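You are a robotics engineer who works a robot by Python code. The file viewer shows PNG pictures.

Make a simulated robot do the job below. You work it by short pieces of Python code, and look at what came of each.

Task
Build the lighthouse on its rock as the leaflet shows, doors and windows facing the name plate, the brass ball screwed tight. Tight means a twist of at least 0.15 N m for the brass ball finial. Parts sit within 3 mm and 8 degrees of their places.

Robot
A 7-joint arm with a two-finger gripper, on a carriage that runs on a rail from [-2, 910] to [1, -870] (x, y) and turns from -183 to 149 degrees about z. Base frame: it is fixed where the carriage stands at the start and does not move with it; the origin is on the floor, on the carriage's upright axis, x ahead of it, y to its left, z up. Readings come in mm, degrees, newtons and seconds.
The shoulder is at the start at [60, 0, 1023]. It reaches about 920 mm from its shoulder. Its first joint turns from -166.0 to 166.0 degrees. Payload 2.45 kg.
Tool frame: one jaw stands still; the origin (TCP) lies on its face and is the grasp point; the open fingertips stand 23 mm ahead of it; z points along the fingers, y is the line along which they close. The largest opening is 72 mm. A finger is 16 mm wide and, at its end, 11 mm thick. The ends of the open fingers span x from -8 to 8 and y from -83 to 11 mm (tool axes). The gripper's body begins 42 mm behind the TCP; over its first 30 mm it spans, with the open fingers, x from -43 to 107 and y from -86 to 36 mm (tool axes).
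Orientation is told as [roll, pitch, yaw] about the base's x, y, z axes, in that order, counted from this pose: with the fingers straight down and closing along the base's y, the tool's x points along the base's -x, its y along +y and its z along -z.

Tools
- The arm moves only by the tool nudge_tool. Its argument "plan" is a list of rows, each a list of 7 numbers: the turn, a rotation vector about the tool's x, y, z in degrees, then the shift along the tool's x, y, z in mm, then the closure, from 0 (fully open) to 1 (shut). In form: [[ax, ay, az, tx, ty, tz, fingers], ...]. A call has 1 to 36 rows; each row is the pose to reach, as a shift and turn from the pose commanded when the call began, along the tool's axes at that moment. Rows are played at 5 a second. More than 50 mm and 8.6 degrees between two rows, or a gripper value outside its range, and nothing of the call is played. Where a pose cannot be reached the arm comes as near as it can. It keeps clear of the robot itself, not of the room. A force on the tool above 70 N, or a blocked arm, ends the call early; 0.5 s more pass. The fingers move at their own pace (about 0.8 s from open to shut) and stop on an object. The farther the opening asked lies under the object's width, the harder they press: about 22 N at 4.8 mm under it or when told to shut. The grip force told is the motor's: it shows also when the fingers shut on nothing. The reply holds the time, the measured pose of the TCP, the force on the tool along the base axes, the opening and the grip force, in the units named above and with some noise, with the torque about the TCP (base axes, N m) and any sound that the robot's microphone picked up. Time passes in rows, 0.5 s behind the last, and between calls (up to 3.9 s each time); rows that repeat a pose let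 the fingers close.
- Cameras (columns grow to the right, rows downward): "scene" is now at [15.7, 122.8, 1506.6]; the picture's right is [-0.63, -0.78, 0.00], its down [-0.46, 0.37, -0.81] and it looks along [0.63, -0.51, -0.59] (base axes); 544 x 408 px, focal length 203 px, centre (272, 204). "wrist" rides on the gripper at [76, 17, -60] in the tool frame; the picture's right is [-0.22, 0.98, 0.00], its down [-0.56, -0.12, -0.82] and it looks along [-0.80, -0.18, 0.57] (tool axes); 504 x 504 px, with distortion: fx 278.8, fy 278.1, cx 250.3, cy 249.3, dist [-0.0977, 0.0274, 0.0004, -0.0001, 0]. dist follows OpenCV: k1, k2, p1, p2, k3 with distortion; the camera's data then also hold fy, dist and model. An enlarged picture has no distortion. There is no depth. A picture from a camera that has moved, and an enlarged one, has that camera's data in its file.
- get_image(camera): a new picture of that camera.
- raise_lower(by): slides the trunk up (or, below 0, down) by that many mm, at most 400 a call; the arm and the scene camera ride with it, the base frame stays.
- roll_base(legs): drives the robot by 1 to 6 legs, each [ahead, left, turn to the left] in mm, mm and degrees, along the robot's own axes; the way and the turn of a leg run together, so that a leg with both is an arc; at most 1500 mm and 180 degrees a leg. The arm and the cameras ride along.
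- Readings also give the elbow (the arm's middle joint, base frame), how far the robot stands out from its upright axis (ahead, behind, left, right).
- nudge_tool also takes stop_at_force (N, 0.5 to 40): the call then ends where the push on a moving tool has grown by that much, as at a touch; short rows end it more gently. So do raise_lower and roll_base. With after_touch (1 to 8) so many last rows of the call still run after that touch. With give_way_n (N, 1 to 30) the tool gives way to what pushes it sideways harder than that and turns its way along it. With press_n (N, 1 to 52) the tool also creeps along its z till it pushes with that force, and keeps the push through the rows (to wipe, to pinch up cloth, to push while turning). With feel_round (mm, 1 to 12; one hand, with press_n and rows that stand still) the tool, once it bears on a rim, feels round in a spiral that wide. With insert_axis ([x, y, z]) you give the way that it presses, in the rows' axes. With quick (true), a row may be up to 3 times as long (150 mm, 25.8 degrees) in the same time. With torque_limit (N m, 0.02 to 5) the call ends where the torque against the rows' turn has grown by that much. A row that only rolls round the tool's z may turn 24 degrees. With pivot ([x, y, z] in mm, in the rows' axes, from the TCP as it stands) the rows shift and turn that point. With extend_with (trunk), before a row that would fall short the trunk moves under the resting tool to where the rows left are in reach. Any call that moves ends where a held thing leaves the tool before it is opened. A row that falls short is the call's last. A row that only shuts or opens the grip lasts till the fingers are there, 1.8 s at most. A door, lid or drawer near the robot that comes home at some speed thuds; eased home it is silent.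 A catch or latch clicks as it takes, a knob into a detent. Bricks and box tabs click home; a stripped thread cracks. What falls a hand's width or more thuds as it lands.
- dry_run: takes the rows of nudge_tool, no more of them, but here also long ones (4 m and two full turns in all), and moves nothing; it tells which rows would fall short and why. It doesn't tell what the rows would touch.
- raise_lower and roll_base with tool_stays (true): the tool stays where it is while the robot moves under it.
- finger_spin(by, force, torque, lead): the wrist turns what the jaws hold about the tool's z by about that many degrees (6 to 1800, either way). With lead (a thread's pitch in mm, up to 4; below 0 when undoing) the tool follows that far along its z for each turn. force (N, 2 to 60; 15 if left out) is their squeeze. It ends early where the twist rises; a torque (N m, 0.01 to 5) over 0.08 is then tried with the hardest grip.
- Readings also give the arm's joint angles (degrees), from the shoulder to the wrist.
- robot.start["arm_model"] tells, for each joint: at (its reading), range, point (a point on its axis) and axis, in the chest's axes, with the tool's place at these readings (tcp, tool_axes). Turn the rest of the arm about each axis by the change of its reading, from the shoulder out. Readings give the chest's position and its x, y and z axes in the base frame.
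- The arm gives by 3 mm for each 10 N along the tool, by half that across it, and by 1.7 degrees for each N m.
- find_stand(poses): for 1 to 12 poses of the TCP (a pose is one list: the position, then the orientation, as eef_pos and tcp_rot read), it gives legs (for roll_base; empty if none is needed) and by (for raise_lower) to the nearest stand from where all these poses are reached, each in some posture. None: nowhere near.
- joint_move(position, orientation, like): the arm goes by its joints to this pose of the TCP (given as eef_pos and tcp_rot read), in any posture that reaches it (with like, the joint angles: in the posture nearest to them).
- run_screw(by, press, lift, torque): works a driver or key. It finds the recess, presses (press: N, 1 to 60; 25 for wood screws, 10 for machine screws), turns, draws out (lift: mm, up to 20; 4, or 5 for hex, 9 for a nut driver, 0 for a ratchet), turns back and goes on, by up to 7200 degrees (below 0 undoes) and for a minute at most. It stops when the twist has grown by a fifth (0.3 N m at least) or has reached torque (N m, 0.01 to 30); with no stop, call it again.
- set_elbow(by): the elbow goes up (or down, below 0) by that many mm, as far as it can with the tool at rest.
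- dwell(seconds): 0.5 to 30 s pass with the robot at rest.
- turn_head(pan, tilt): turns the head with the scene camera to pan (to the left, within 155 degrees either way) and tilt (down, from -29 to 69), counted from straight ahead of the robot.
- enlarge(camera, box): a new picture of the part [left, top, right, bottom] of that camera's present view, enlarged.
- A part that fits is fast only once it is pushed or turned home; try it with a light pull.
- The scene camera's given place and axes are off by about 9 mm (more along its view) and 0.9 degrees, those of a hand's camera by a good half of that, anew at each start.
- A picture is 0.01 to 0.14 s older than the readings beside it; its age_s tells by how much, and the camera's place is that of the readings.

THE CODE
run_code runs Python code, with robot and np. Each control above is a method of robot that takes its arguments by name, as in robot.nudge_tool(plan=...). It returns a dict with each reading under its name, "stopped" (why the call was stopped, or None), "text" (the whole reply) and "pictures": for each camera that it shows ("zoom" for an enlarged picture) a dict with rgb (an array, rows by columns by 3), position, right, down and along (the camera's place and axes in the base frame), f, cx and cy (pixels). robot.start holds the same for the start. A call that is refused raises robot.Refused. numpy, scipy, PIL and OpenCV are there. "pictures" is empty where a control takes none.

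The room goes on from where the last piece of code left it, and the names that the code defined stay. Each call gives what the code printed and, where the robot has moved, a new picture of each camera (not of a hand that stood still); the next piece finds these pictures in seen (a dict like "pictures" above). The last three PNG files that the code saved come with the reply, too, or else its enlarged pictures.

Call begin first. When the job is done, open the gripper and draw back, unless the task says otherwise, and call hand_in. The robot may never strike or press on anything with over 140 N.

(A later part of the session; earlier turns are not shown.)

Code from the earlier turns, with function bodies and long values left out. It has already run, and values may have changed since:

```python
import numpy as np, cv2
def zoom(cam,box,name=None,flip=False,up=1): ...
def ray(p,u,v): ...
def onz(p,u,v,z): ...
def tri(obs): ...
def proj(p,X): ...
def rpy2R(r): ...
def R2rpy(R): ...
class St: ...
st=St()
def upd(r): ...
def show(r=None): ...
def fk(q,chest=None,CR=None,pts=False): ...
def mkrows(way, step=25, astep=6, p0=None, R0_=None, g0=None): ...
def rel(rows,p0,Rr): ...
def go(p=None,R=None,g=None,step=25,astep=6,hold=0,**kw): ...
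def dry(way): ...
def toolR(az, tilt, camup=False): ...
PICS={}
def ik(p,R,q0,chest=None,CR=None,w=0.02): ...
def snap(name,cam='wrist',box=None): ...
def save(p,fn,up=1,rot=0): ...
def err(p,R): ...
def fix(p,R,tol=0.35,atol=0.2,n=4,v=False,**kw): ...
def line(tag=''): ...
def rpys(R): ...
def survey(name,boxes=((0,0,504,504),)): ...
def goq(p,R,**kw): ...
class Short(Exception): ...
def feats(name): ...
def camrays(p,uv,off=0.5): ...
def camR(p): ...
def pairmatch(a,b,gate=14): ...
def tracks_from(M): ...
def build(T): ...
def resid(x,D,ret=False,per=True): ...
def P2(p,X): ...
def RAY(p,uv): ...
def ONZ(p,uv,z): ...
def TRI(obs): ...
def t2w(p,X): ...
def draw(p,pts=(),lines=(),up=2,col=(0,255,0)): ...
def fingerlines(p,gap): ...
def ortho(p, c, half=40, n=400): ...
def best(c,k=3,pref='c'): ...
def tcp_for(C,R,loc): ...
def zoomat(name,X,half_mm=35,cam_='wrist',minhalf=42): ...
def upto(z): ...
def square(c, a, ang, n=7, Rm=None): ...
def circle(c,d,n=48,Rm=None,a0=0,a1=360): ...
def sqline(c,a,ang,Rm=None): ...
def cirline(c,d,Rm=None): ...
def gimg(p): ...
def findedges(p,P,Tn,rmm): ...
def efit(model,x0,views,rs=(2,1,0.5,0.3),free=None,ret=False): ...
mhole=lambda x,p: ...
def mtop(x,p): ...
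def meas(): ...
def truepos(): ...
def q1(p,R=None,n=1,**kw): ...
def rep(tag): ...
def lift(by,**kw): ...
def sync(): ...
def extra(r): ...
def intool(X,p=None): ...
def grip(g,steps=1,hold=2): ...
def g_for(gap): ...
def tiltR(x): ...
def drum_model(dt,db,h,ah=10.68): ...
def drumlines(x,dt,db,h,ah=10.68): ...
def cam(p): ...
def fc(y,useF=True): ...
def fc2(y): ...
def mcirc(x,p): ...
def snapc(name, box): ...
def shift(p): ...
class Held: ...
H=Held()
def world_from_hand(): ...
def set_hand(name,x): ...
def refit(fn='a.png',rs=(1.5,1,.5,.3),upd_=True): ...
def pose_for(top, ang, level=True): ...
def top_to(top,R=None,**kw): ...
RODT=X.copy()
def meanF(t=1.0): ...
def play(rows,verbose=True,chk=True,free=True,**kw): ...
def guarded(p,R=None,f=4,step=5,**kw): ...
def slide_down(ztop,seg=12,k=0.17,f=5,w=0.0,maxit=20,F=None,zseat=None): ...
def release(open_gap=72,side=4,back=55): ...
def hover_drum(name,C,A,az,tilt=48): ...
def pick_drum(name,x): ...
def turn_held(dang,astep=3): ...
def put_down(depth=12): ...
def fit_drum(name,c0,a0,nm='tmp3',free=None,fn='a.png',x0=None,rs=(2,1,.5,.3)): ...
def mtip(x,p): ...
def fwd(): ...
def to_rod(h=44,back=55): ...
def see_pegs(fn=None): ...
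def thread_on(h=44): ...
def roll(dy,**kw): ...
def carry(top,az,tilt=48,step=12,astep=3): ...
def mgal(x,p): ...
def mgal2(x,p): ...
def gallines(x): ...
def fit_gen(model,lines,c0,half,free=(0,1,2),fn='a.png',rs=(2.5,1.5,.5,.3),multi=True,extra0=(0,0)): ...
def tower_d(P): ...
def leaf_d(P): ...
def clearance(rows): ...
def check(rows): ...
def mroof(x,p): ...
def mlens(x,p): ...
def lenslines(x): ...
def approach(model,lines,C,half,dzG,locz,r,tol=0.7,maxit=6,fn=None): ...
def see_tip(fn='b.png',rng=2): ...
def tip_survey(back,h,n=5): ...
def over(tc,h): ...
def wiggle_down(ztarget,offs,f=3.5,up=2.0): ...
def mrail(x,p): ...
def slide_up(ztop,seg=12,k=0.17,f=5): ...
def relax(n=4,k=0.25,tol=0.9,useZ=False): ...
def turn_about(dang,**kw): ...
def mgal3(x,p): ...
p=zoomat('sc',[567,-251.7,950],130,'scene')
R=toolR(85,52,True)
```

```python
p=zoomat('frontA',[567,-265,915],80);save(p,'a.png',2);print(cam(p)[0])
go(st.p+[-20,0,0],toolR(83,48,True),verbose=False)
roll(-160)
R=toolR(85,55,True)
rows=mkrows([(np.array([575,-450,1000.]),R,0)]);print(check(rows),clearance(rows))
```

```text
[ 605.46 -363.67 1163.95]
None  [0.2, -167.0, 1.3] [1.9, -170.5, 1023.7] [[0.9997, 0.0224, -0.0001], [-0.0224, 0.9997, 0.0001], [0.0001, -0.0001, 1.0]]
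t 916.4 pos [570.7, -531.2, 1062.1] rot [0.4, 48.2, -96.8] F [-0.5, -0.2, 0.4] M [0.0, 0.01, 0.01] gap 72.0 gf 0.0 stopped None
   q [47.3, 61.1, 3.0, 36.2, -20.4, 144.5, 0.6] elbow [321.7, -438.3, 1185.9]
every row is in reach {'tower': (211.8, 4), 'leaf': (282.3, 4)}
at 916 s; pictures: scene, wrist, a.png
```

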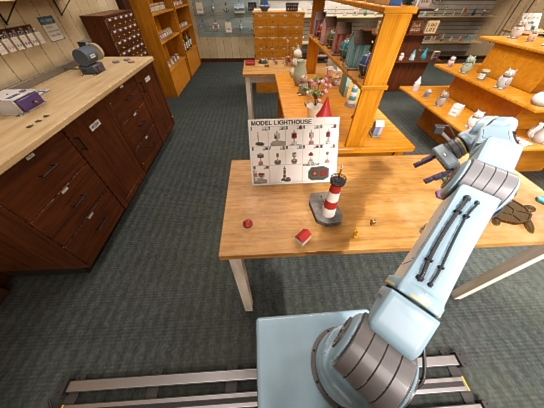

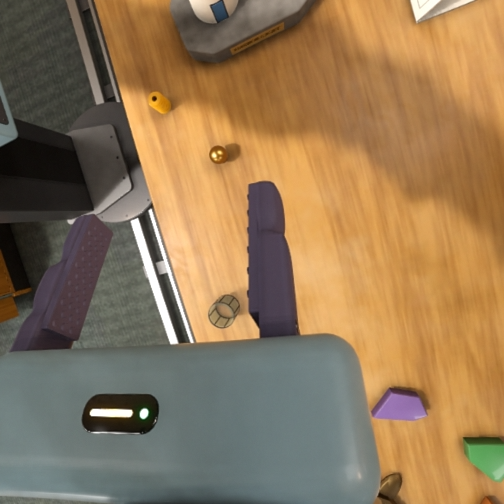

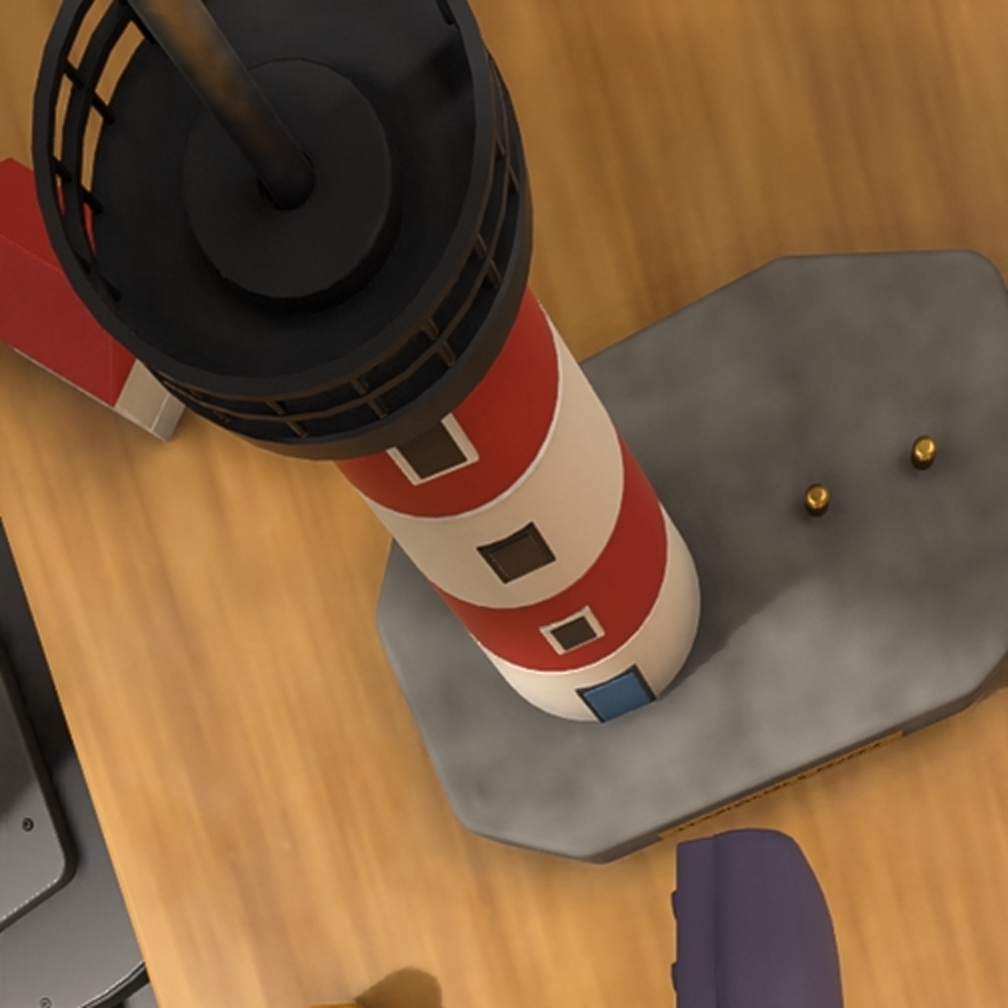

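```python
go([560,-410,960],toolR(85,62,True),hold=1)
p=snap('front0','wrist');print(cam(p)[0])
p=zoomat('frontB',[567,-270,905],90);save(p,'a.png',2)
```

```text
t 918.9 pos [559.9, -409.8, 962.2] rot [-0.2, 61.8, -95.0] F [-0.1, 0.2, 0.6] M [0.03, -0.01, 0.03] gap 72.0 gf 0.1 stopped None
   q [41.8, 55.1, 1.8, 74.4, 7.3, 115.5, 1.9] elbow [331.4, -399.3, 1225.3]
[ 576.33 -426.52 1062.93]
at 919 s; pictures: scene, wrist, a.png
```

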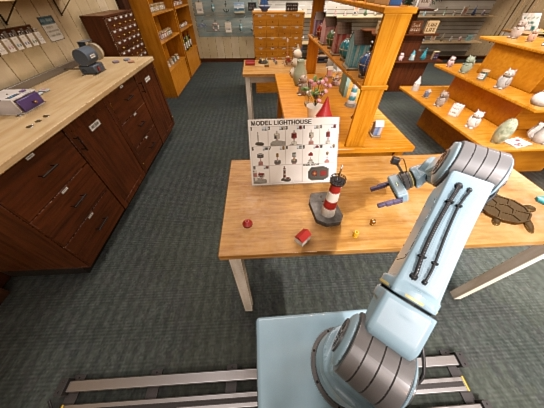

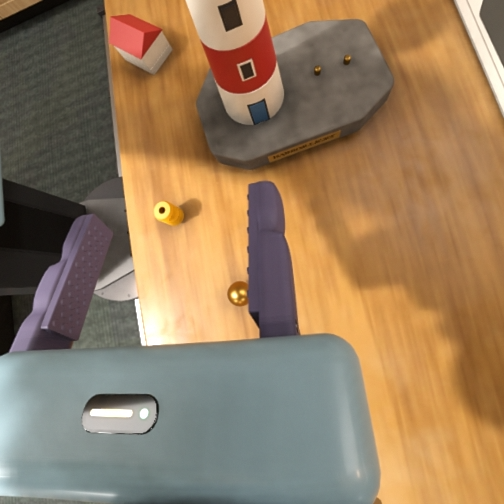

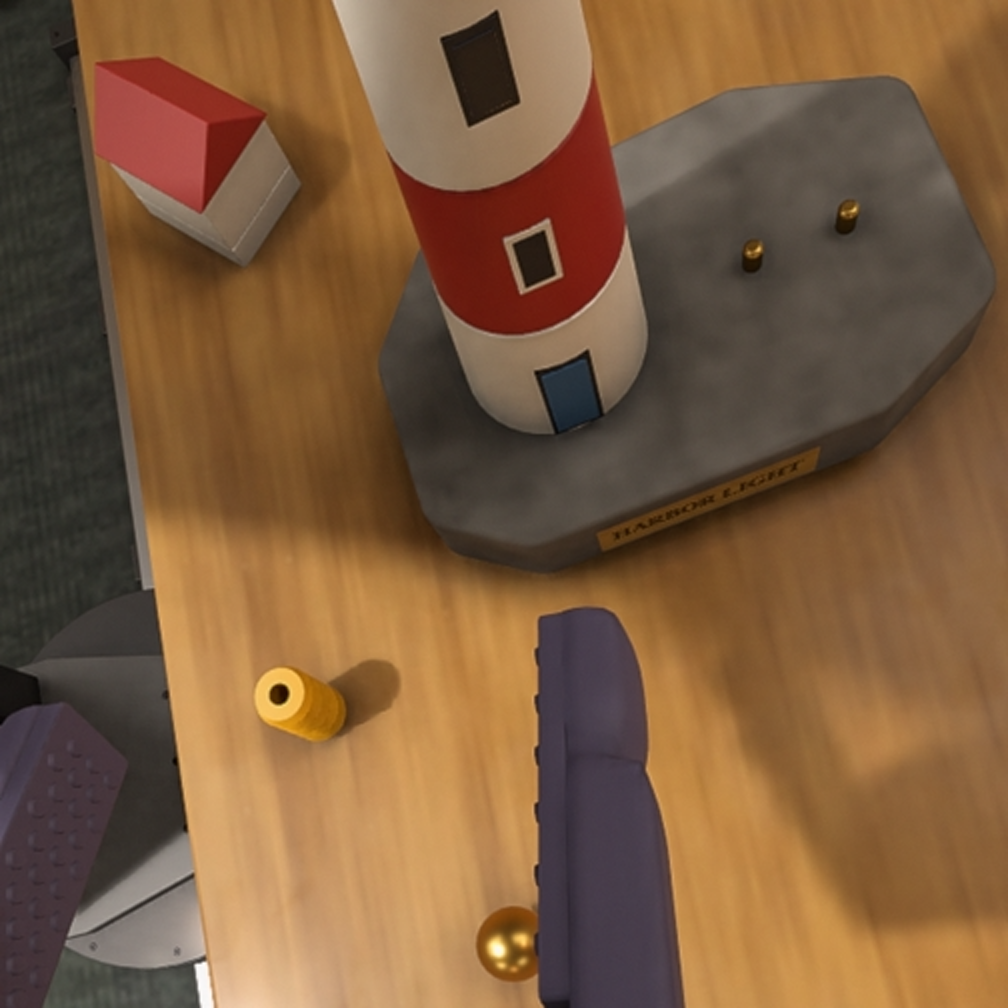

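```python
def rad(z): return (57.5+(35.7-57.5)*(z-824)/(993-824))/2
def msil(z0,z1):
    def m(x,p):
        o=cam(p)[0];P=[];T=[]
        for s in(1,-1):
            zs=np.linspace(z0,z1,10);pts=[]
            for z in zs:
                c=np.array([x[0],x[1],z]);d=o-c;D=np.hypot(d[0],d[1]);k=(35.7-57.5)/2/(993-824);r=rad(z)+x[2]
                ca=(r+k*d[2])/D;a=np.arctan2(d[1],d[0])+s*np.arccos(ca)
                pts.append(c+[r*np.cos(a),r*np.sin(a),0])
            pts=np.array(pts);t=pts[-1]-pts[0];P+=list(pts);T+=[t/np.linalg.norm(t)]*len(pts)
        return np.array(P),np.array(T)
    return m
def unwrap(p,c,z0,z1,dr=0,th0=-125,th1=-45,sc=8):
    th=np.radians(np.arange(th0,th1,1/sc));zs=np.arange(z1,z0,-0.2)
    TH,Z=np.meshgrid(th,zs);r=rad(Z)+dr
    W=np.stack([c[0]+r*np.cos(TH),c[1]+r*np.sin(TH),Z],-1).reshape(-1,3)
    uv=(P2(p,W)-.5).reshape(*Z.shape,2).astype(np.float32)
    return cv2.remap(p['rgb'],uv[...,0],uv[...,1],cv2.INTER_CUBIC)
ims=[]
ZB=[824,866.3,908.5,950.8,993]
for nm in['frontA','frontB']:
    p=PICS[nm];rows_=[]
    for k in range(3,-1,-1):
        z1=ZB[k+1]-4 if k<3 else 968
        if nm=='frontB' and k==3: rows_.append(np.zeros((212,640,3),np.uint8));continue
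        if nm=='frontB' and k==2: z1=935
        x,q=efit(msil(ZB[k]+4,z1),[566.7,-251.8,0],[p],rs=(2.5,1,.5),free=[0,2]);print(nm,k,x,q)
        im=unwrap(p,x,ZB[k],ZB[k+1],x[2]).copy()
        for a in range(-125,-45,10): cv2.line(im,((a+125)*8,0),((a+125)*8,12 if a!=-85 else 300),(0,255,0),1)
        rows_.append(im)
    ims.append(np.vstack(rows_))
h=min(i.shape[0] for i in ims);save(np.hstack([i[-h:] for i in ims]),'a.png')
print(see_pegs('b.png'))
```

```text
frontA 3 [ 565.95 -251.8     0.87] (1.12, 0.45, 20)
frontA 2 [ 566.23 -251.8     0.34] (0.15, 0.9, 20)
frontA 1 [ 566.37 -251.8     0.14] (0.26, 0.8, 20)
frontA 0 [ 566.66 -251.8     0.04] (0.22, 0.7, 20)
frontB 2 [ 566.74 -251.8     0.34] (0.02, 1.0, 13)
frontB 1 [ 566.76 -251.8     0.  ] (0.11, 0.9, 20)
frontB 0 [ 566.6  -251.8     0.32] (0.02, 0.95, 20)
pegs [ 629.69 -243.56  826.5   657.81 -241.08  826.5 ] 28.22743512574333 5.057123942540161
(array([[ 629.69, -243.56,  826.5 ],
       [ 657.81, -241.08,  826.5 ]]), np.float64(5.057123942540161))
at 919 s; pictures: a.png, b.png
```

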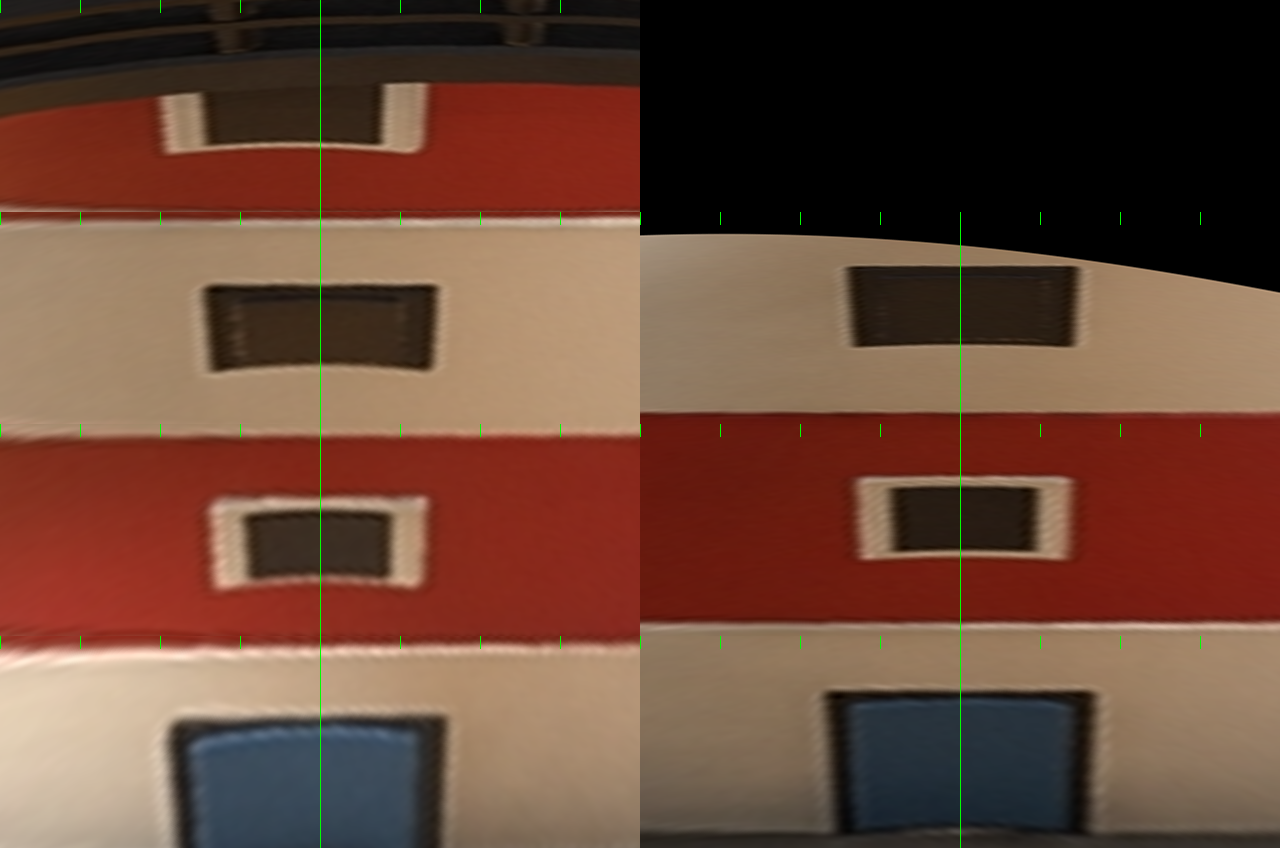

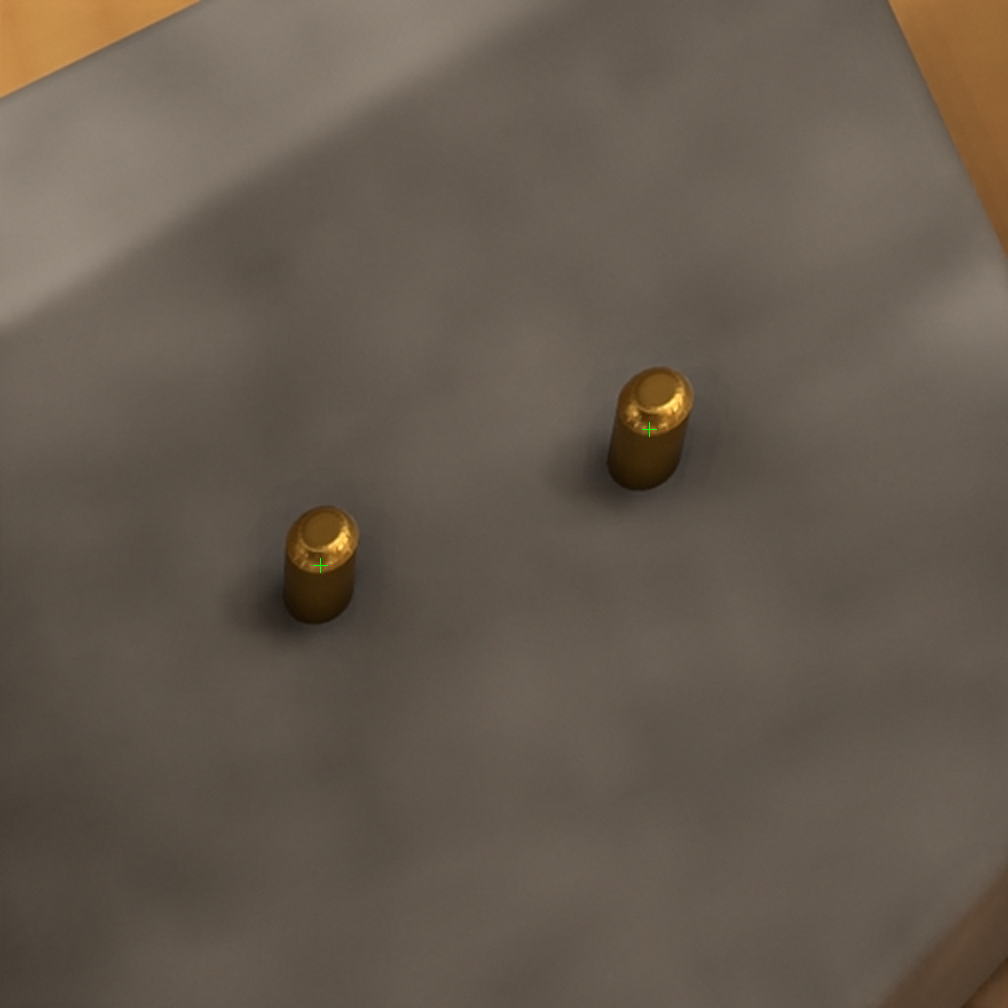

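```python
FACE=-85.0;ROCKA=5.0
C=np.array([460.8,-339.8,828.5]);R=toolR(60,48,True)
G=C-[0,0,9]
ph=tcp_for(G,R,[0,-16.5,12+45])
go([500,-430,950],toolR(65,50,True),g=g_for(45),verbose=False)
go(ph,R,hold=1)
x=fit_gen(mlens,lenslines,C,20,free=(0,1))
```

```text
t 921.5 pos [452.9, -383.6, 856.4] rot [-0.2, 47.9, -120.0] F [-0.1, 0.9, -0.7] M [-0.01, 0.01, 0.0] gap 44.8 gf 0.0 stopped None
   q [38.4, 47.5, -11.1, 114.1, 45.3, 73.0, -1.7] elbow [314.4, -373.2, 1270.3]
fit [ 459.87 -339.44  828.5     0.      0.  ] (0.8, 0.68, 84) tool [  7.28 -15.87  49.73]
at 922 s; pictures: scene, wrist, a.png
```

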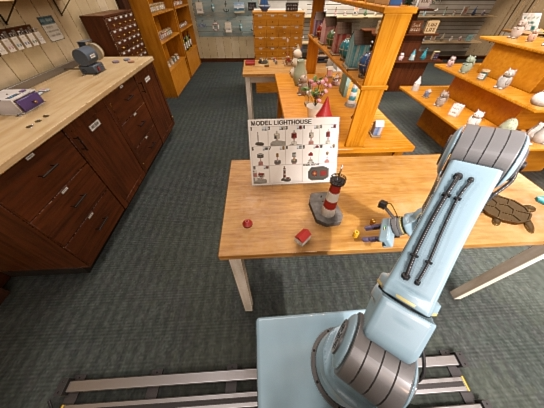

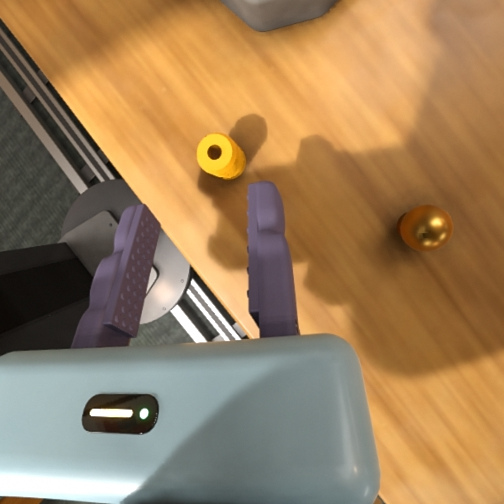

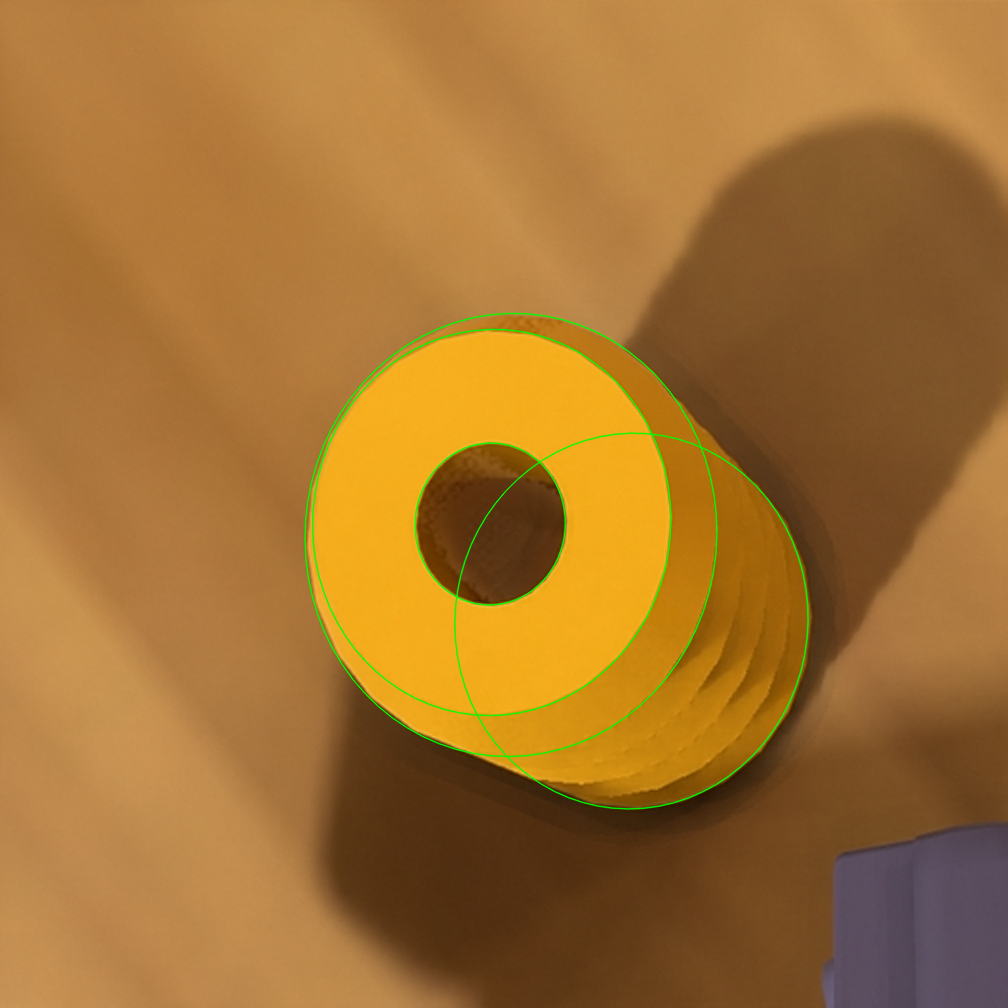

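```python
x=approach(mlens,lenslines,x[:3],18,9,12,10)
grip(g_for(24));grip(g_for(12.5),steps=3,hold=3)
x=fit_gen(mlens,lenslines,x[:3],18,free=(0,1,2))
H.c=intool(x[:3]);print(H.c)
```

```text
fit [ 458.66 -339.43  827.53    0.      0.  ] (0.16, 0.9, 84) tool [  5.12 -17.96   5.14]
adjust [-1.55 -6.92 -0.82]
fit [ 458.86 -340.5   828.25    0.      0.  ] (0.2, 0.92, 84) tool [  7.6  -11.82   7.5 ]
adjust [ 0.94 -0.78  1.54]
fit [ 459.73 -339.67  829.09    0.      0.  ] (0.21, 0.9, 84) tool [  6.25 -10.83   5.94]
adjust [-0.41  0.21 -0.02]
grip 0.6666666666666667 gap 23.8 gf 0.0 F [-0.3, -0.9, 0.1] mean force: [-0.1, 0.01, 0.11]
grip 0.8263888888888888 gap 18.5 gf 19.2 F [0.9, -0.5, -0.2] mean force: [0.0, -0.18, -0.12]
fit [ 460.33 -340.2   829.06    0.      0.  ] (0.23, 0.88, 84) tool [  6.09 -10.06   5.76]
[  6.09 -10.06   5.76]
at 929 s; pictures: scene, wrist, a.png
```

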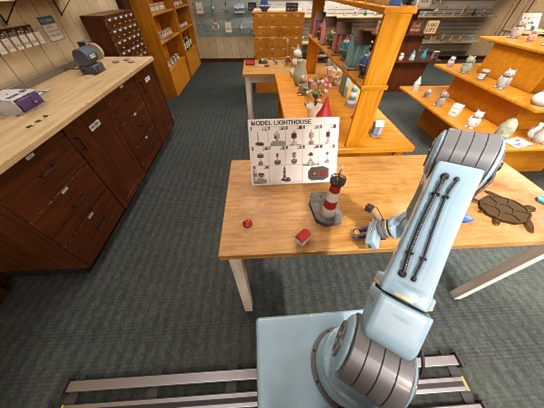

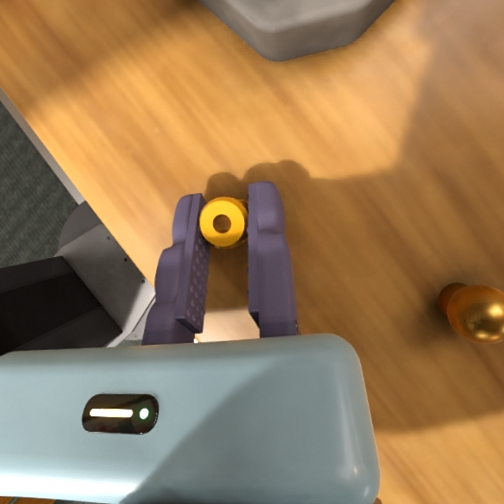

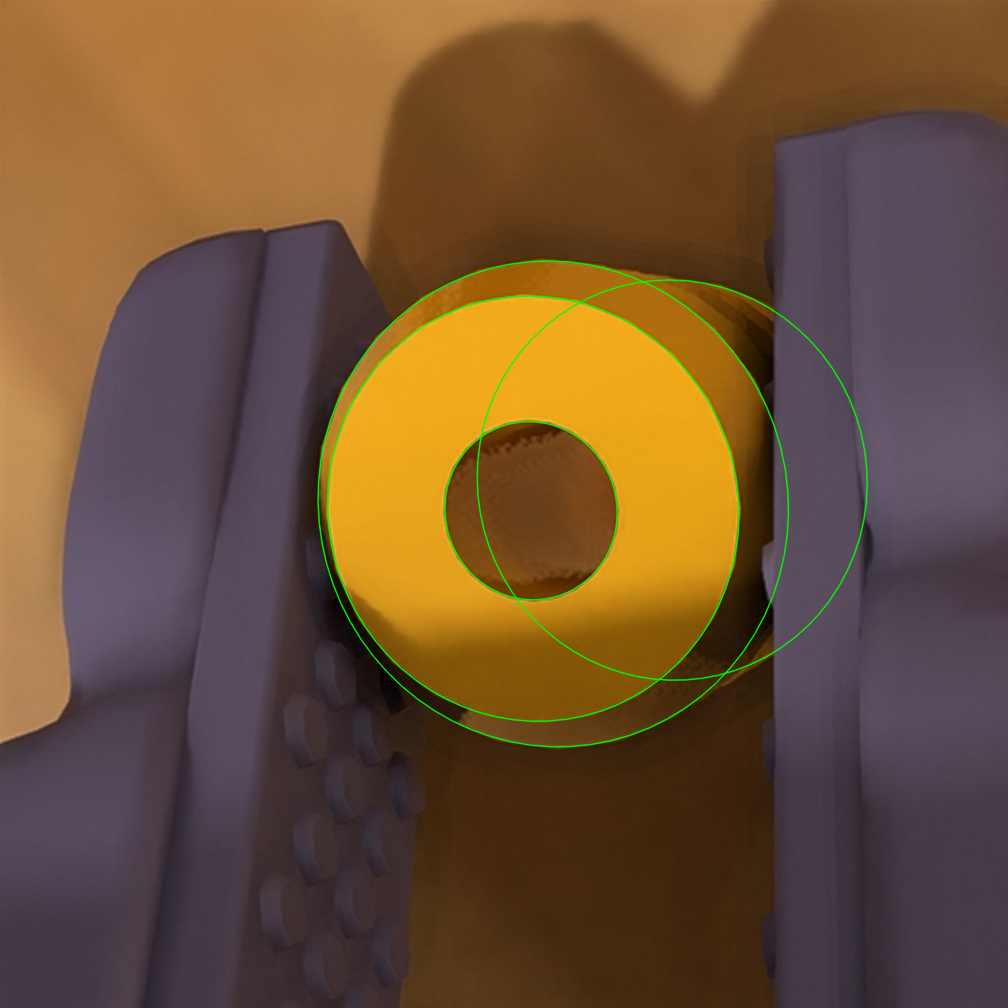

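```python
guarded(st.p+[0,0,25],f=5,step=5)
carry([460,-340,1105],60,step=25)
carry([*(RODT-fwd()*30)[:2],1106],60,step=15)
upd(robot.dwell(seconds=0.5));show()
x=fit_gen(mlens,lenslines,st.mp+st.mR@H.c,18,free=(0,1,2))
H.c=intool(x[:3]);print(H.c)
tc,tr=tip_survey(24,35,5)
```

```text
t 935.1 pos [556.5, -290.2, 1104.3] rot [0.2, 48.0, -120.1] F [-0.4, 0.6, -0.5] M [-0.03, 0.01, 0.01] gap 18.5 gf 19.1 stopped None
   q [21.5, 24.4, -12.0, 100.6, 33.8, 83.7, 36.5] elbow [246.3, -244.4, 1377.2]
fit [ 551.99 -277.88 1104.75    0.      0.  ] (0.2, 0.83, 84) tool [  5.95 -10.1    5.9 ]
[  5.95 -10.1    5.9 ]
tip [ 565.71 -251.62 1068.92] (0.02, 0.96, 24) in cmd frame [ 566.78 -251.1  1068.57]
tip [ 566.98 -251.71 1068.92] (0.15, 0.96, 24) in cmd frame [ 566.95 -252.12 1069.47]
tip [ 567.01 -252.04 1068.92] (0.03, 1.0, 24) in cmd frame [ 566.97 -251.69 1067.97]
tip [ 567.16 -251.93 1068.92] (0.02, 0.96, 24) in cmd frame [ 567.42 -250.98 1068.87]
tip [ 566.23 -251.53 1068.92] (0.05, 0.96, 24) in cmd frame [ 567.59 -250.91 1069.37]
cmd [ 567.14 -251.36 1068.85] [0.31 0.47 0.55] read [ 566.62 -251.77 1068.92] [0.56 0.19 0.  ]
at 940 s; pictures: scene, wrist, a.png, b.png
```

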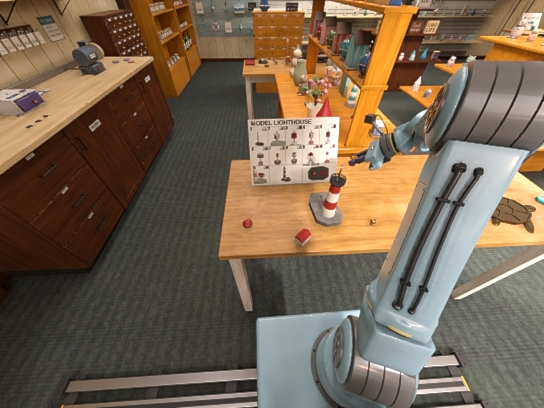

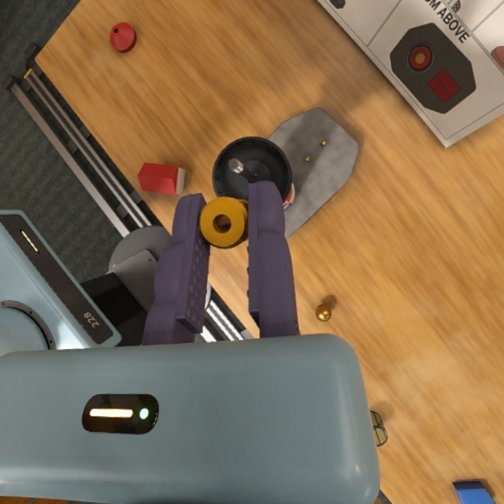

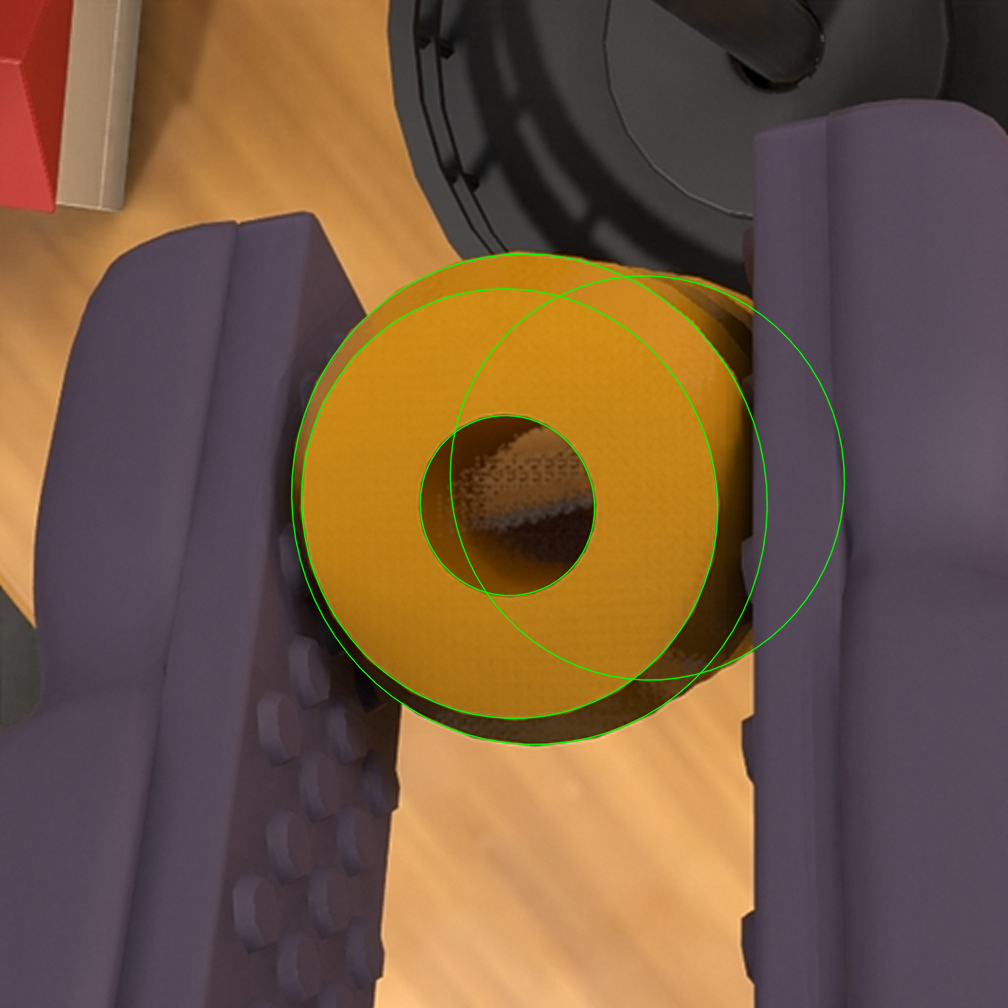

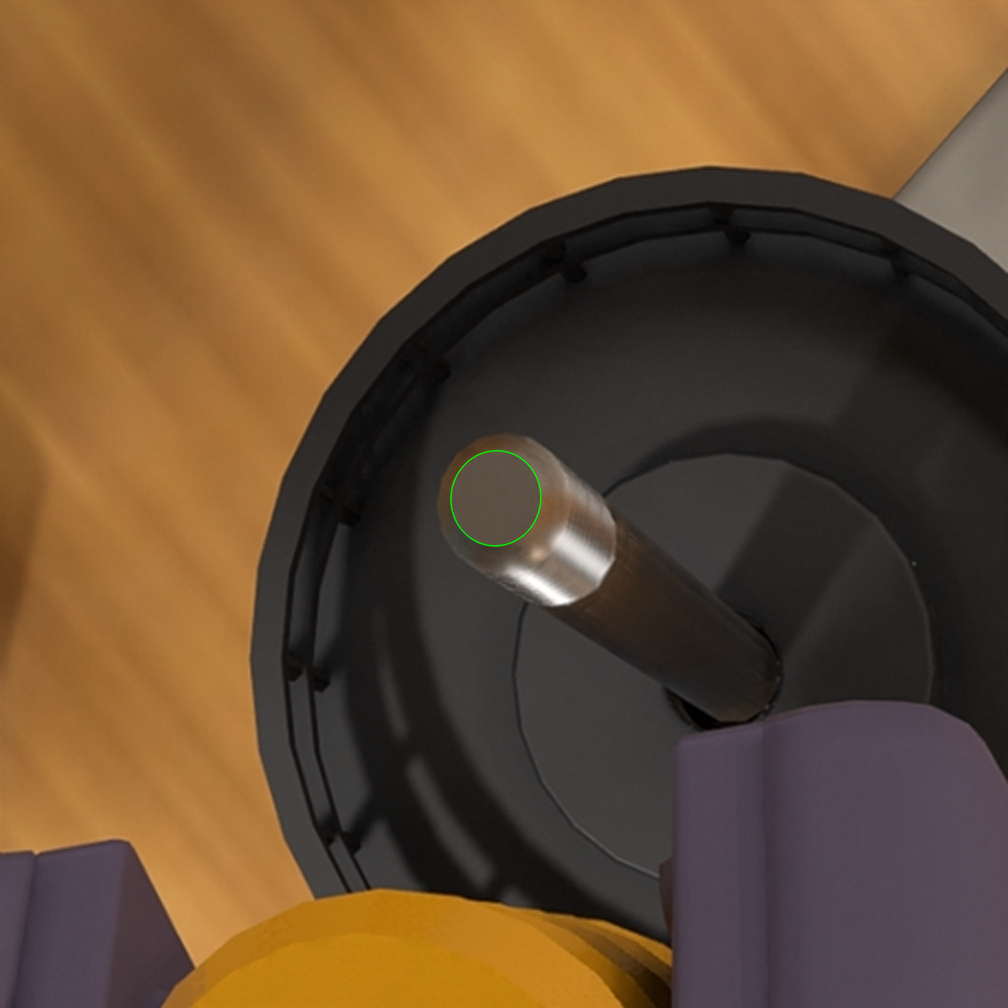

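```python
over(tc,30)
r=guarded(top_to([*tc[:2],1090]),f=3,step=1.5,free=False)
F=meanF();print(F,'cmd',st.p+st.R@H.c,'read',st.mp+st.mR@H.c)
if not r['stopped']:
    F=slide_down(1060,F=F,f=4)
```

```text
[-0.07 -0.26  0.08] cmd [ 567.14 -251.36 1090.  ] read [ 565.69 -252.18 1090.47]
top cmd [ 567.14 -251.36 1086.07] read [ 566.78 -252.59 1086.07] F [-2.98  0.85  0.35] gap 18.5 STOP
top cmd [ 567.14 -251.36 1085.97] read [ 566.78 -252.29 1085.97] F [-2.23 -0.49 -0.11] gap 18.5 STOP
bears
at 948 s; pictures: scene, wrist
```

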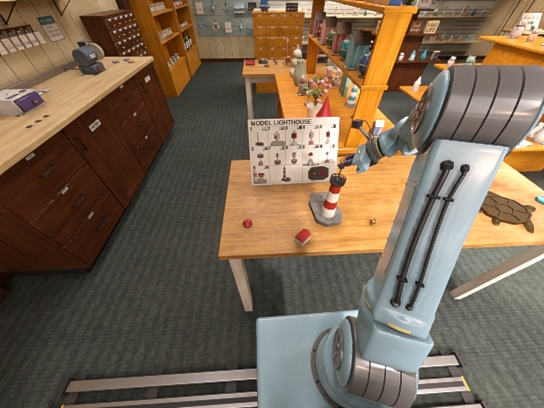

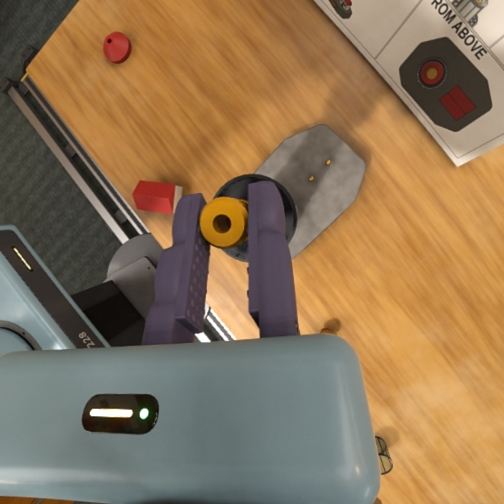

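```python
ok=wiggle_down(1078,[(-1.0,0),(-1.3,0.1),(-0.8,0.3),(-1.1,-0.4)])
if ok: F=slide_down(1033,f=4,zseat=1035.5)
```

```text
(-1.0, 0) [ 566.61 -252.38 1085.27] [-0.1   0.21  0.13] STOP
(-1.3, 0.1) [ 565.18 -250.69 1085.65] [ 2.99 -0.5   0.52] STOP
(-0.8, 0.3) [ 564.92 -249.87 1084.71] [ 0.09 -1.19 -0.01] STOP
(-1.1, -0.4) [ 567.29 -249.88 1078.87] [ 0.13  0.2  -0.22] through
top cmd [ 566.04 -251.76 1066.  ] read [ 567.45 -250.6  1066.95] F [-0.73 -1.29 -0.71] gap 18.5 
top cmd [ 565.91 -251.98 1054.  ] read [ 565.67 -252.59 1053.16] F [ 0.09  0.29 -0.32] gap 18.5 
top cmd [ 565.91 -251.98 1042.  ] read [ 565.31 -251.37 1041.48] F [ 3.03 -0.08  0.49] gap 18.5 
top cmd [ 566.43 -251.99 1033.  ] read [ 565.97 -251.89 1033.38] F [0.55 0.48 2.63] gap 18.5 
reached
at 966 s; pictures: scene, wrist
```

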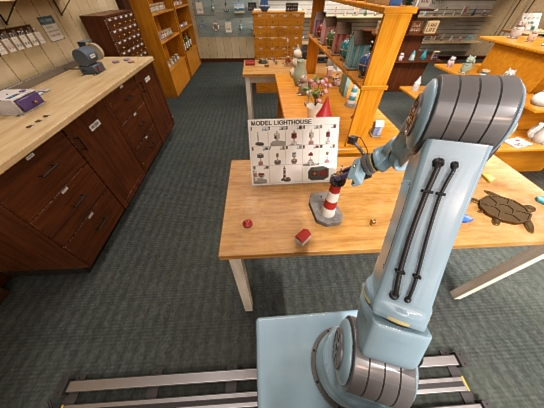

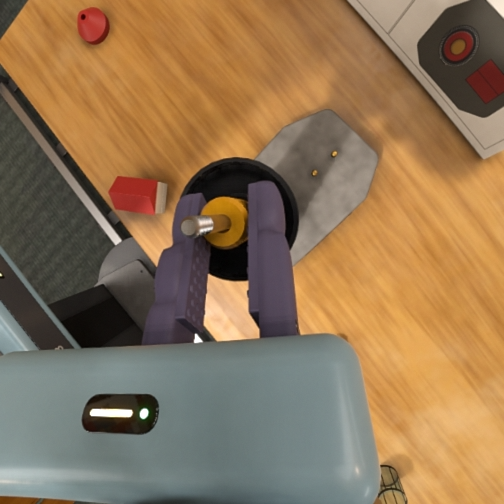

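```python
play([(st.p+[0,0,1.2],st.R,st.grip)],verbose=False,free=False,chk=False)
release(25,2,55)
x=fit_gen(mlens,lenslines,np.array([566.5,-251.8,1035.3]),30,free=(0,1,2))
x=fit_gen(mgal3,gallines,np.array([566.5,-251.8,1006]),36,free=(0,1,2),rs=(1.5,.5,.3),fn=None)
p=zoomat('sc',[567,-251.7,990],80,'scene');save(p,'b.png',2)
```

```text
grip 0.6527777777777778 gap 25.0 gf 0.0 F [-0.2, 0.1, -0.1] mean force: [1.07, -0.34, 0.1]
fit [ 565.72 -252.61 1035.49    0.      0.  ] (0.26, 0.73, 82) tool [  5.59 -13.28  59.64]
fit [ 565.15 -253.22 1006.86    0.      0.  ] (0.47, 0.8, 148) tool [-16.33 -13.5   78.07]
at 971 s; pictures: scene, wrist, a.png, b.png
```

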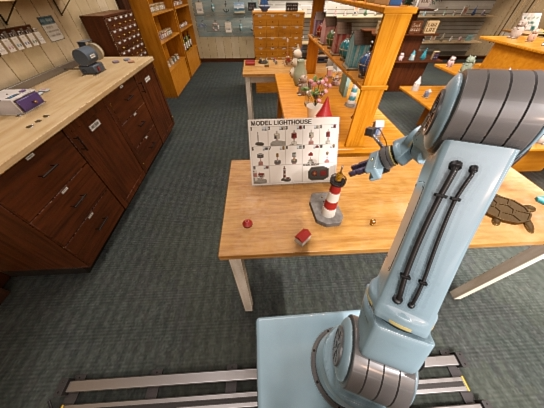

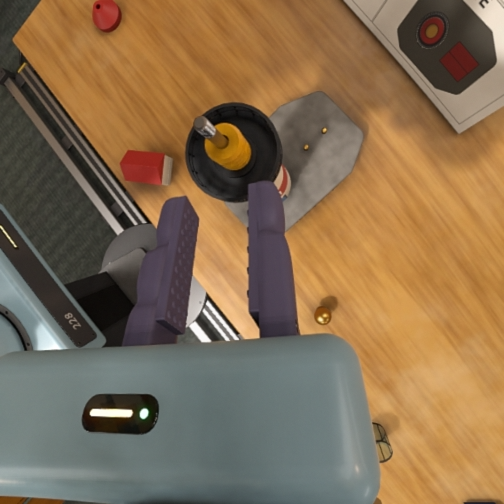

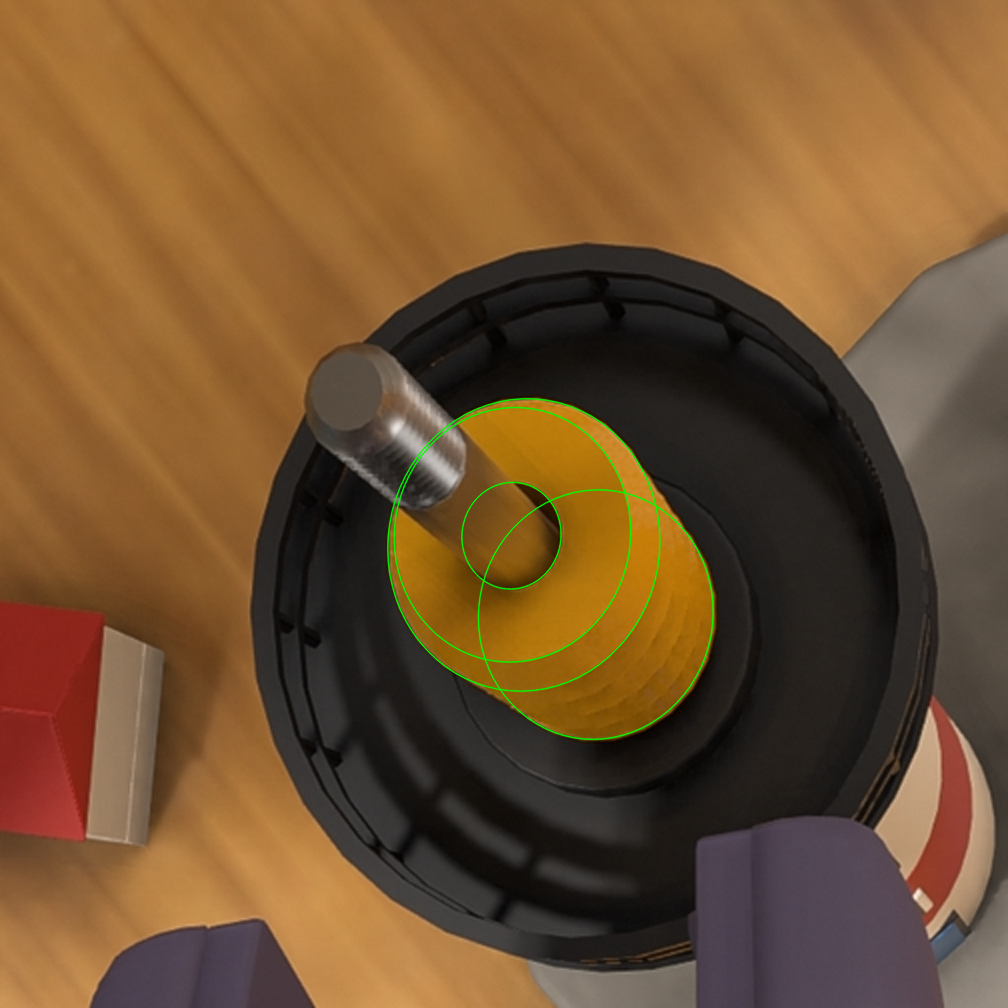

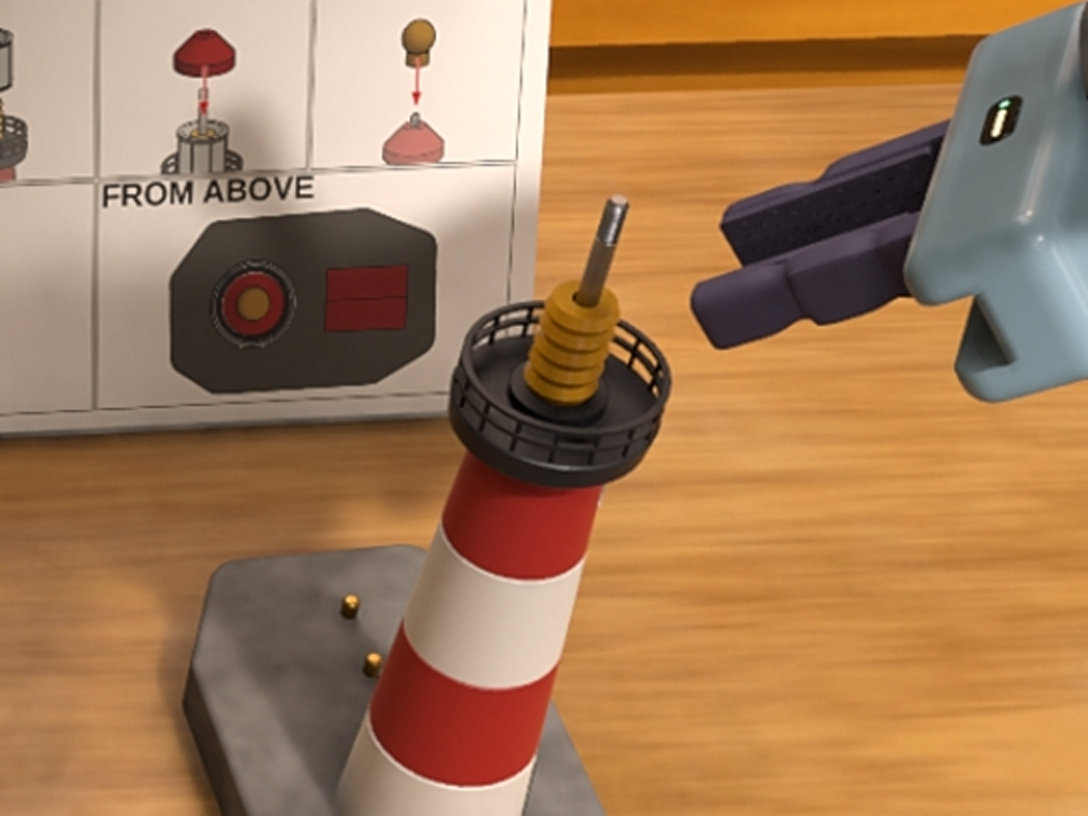

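```python
go(st.p+st.R@[0,0,-30],verbose=False)
go([480,-450,1050],toolR(45,48,True),g=g_for(60),verbose=False)
roll(-150)
CG=np.array([464.4,-621.3,832]);R=toolR(45,48,True)
ph=tcp_for(CG,R,[0,-24,75])
go(ph,R,hold=1)
p=zoomat('gl0',CG-[0,0,10],32);save(p,'a.png',2)
p=zoomat('gls',CG-[0,0,10],40,'scene');save(p,'b.png',2)
```

```text
None  [-0.1, -318.1, 1.3] [-0.0, -315.6, 1023.4] [[0.9997, 0.0249, 0.0001], [-0.0249, 0.9997, 0.0], [-0.0001, 0.0, 1.0]]
t 974.9 pos [477.1, -592.2, 1049.1] rot [-0.1, 47.9, -134.8] F [-0.6, 0.6, 0.1] M [0.02, 0.0, -0.01] gap 60.4 gf 0.0 stopped None
   q [37.9, 29.6, -17.4, 103.7, 35.3, 85.8, 24.6] elbow [239.6, -462.0, 1358.9]
t 977.0 pos [441.0, -677.4, 880.6] rot [-0.1, 47.9, -135.3] F [1.0, 0.3, -0.1] M [-0.01, -0.01, -0.01] gap 60.4 gf 0.2 stopped None
   q [49.6, 50.7, -15.0, 98.0, 40.3, 82.6, 7.3] elbow [278.2, -573.1, 1252.4]
at 977 s; pictures: scene, wrist, a.png, b.png
```

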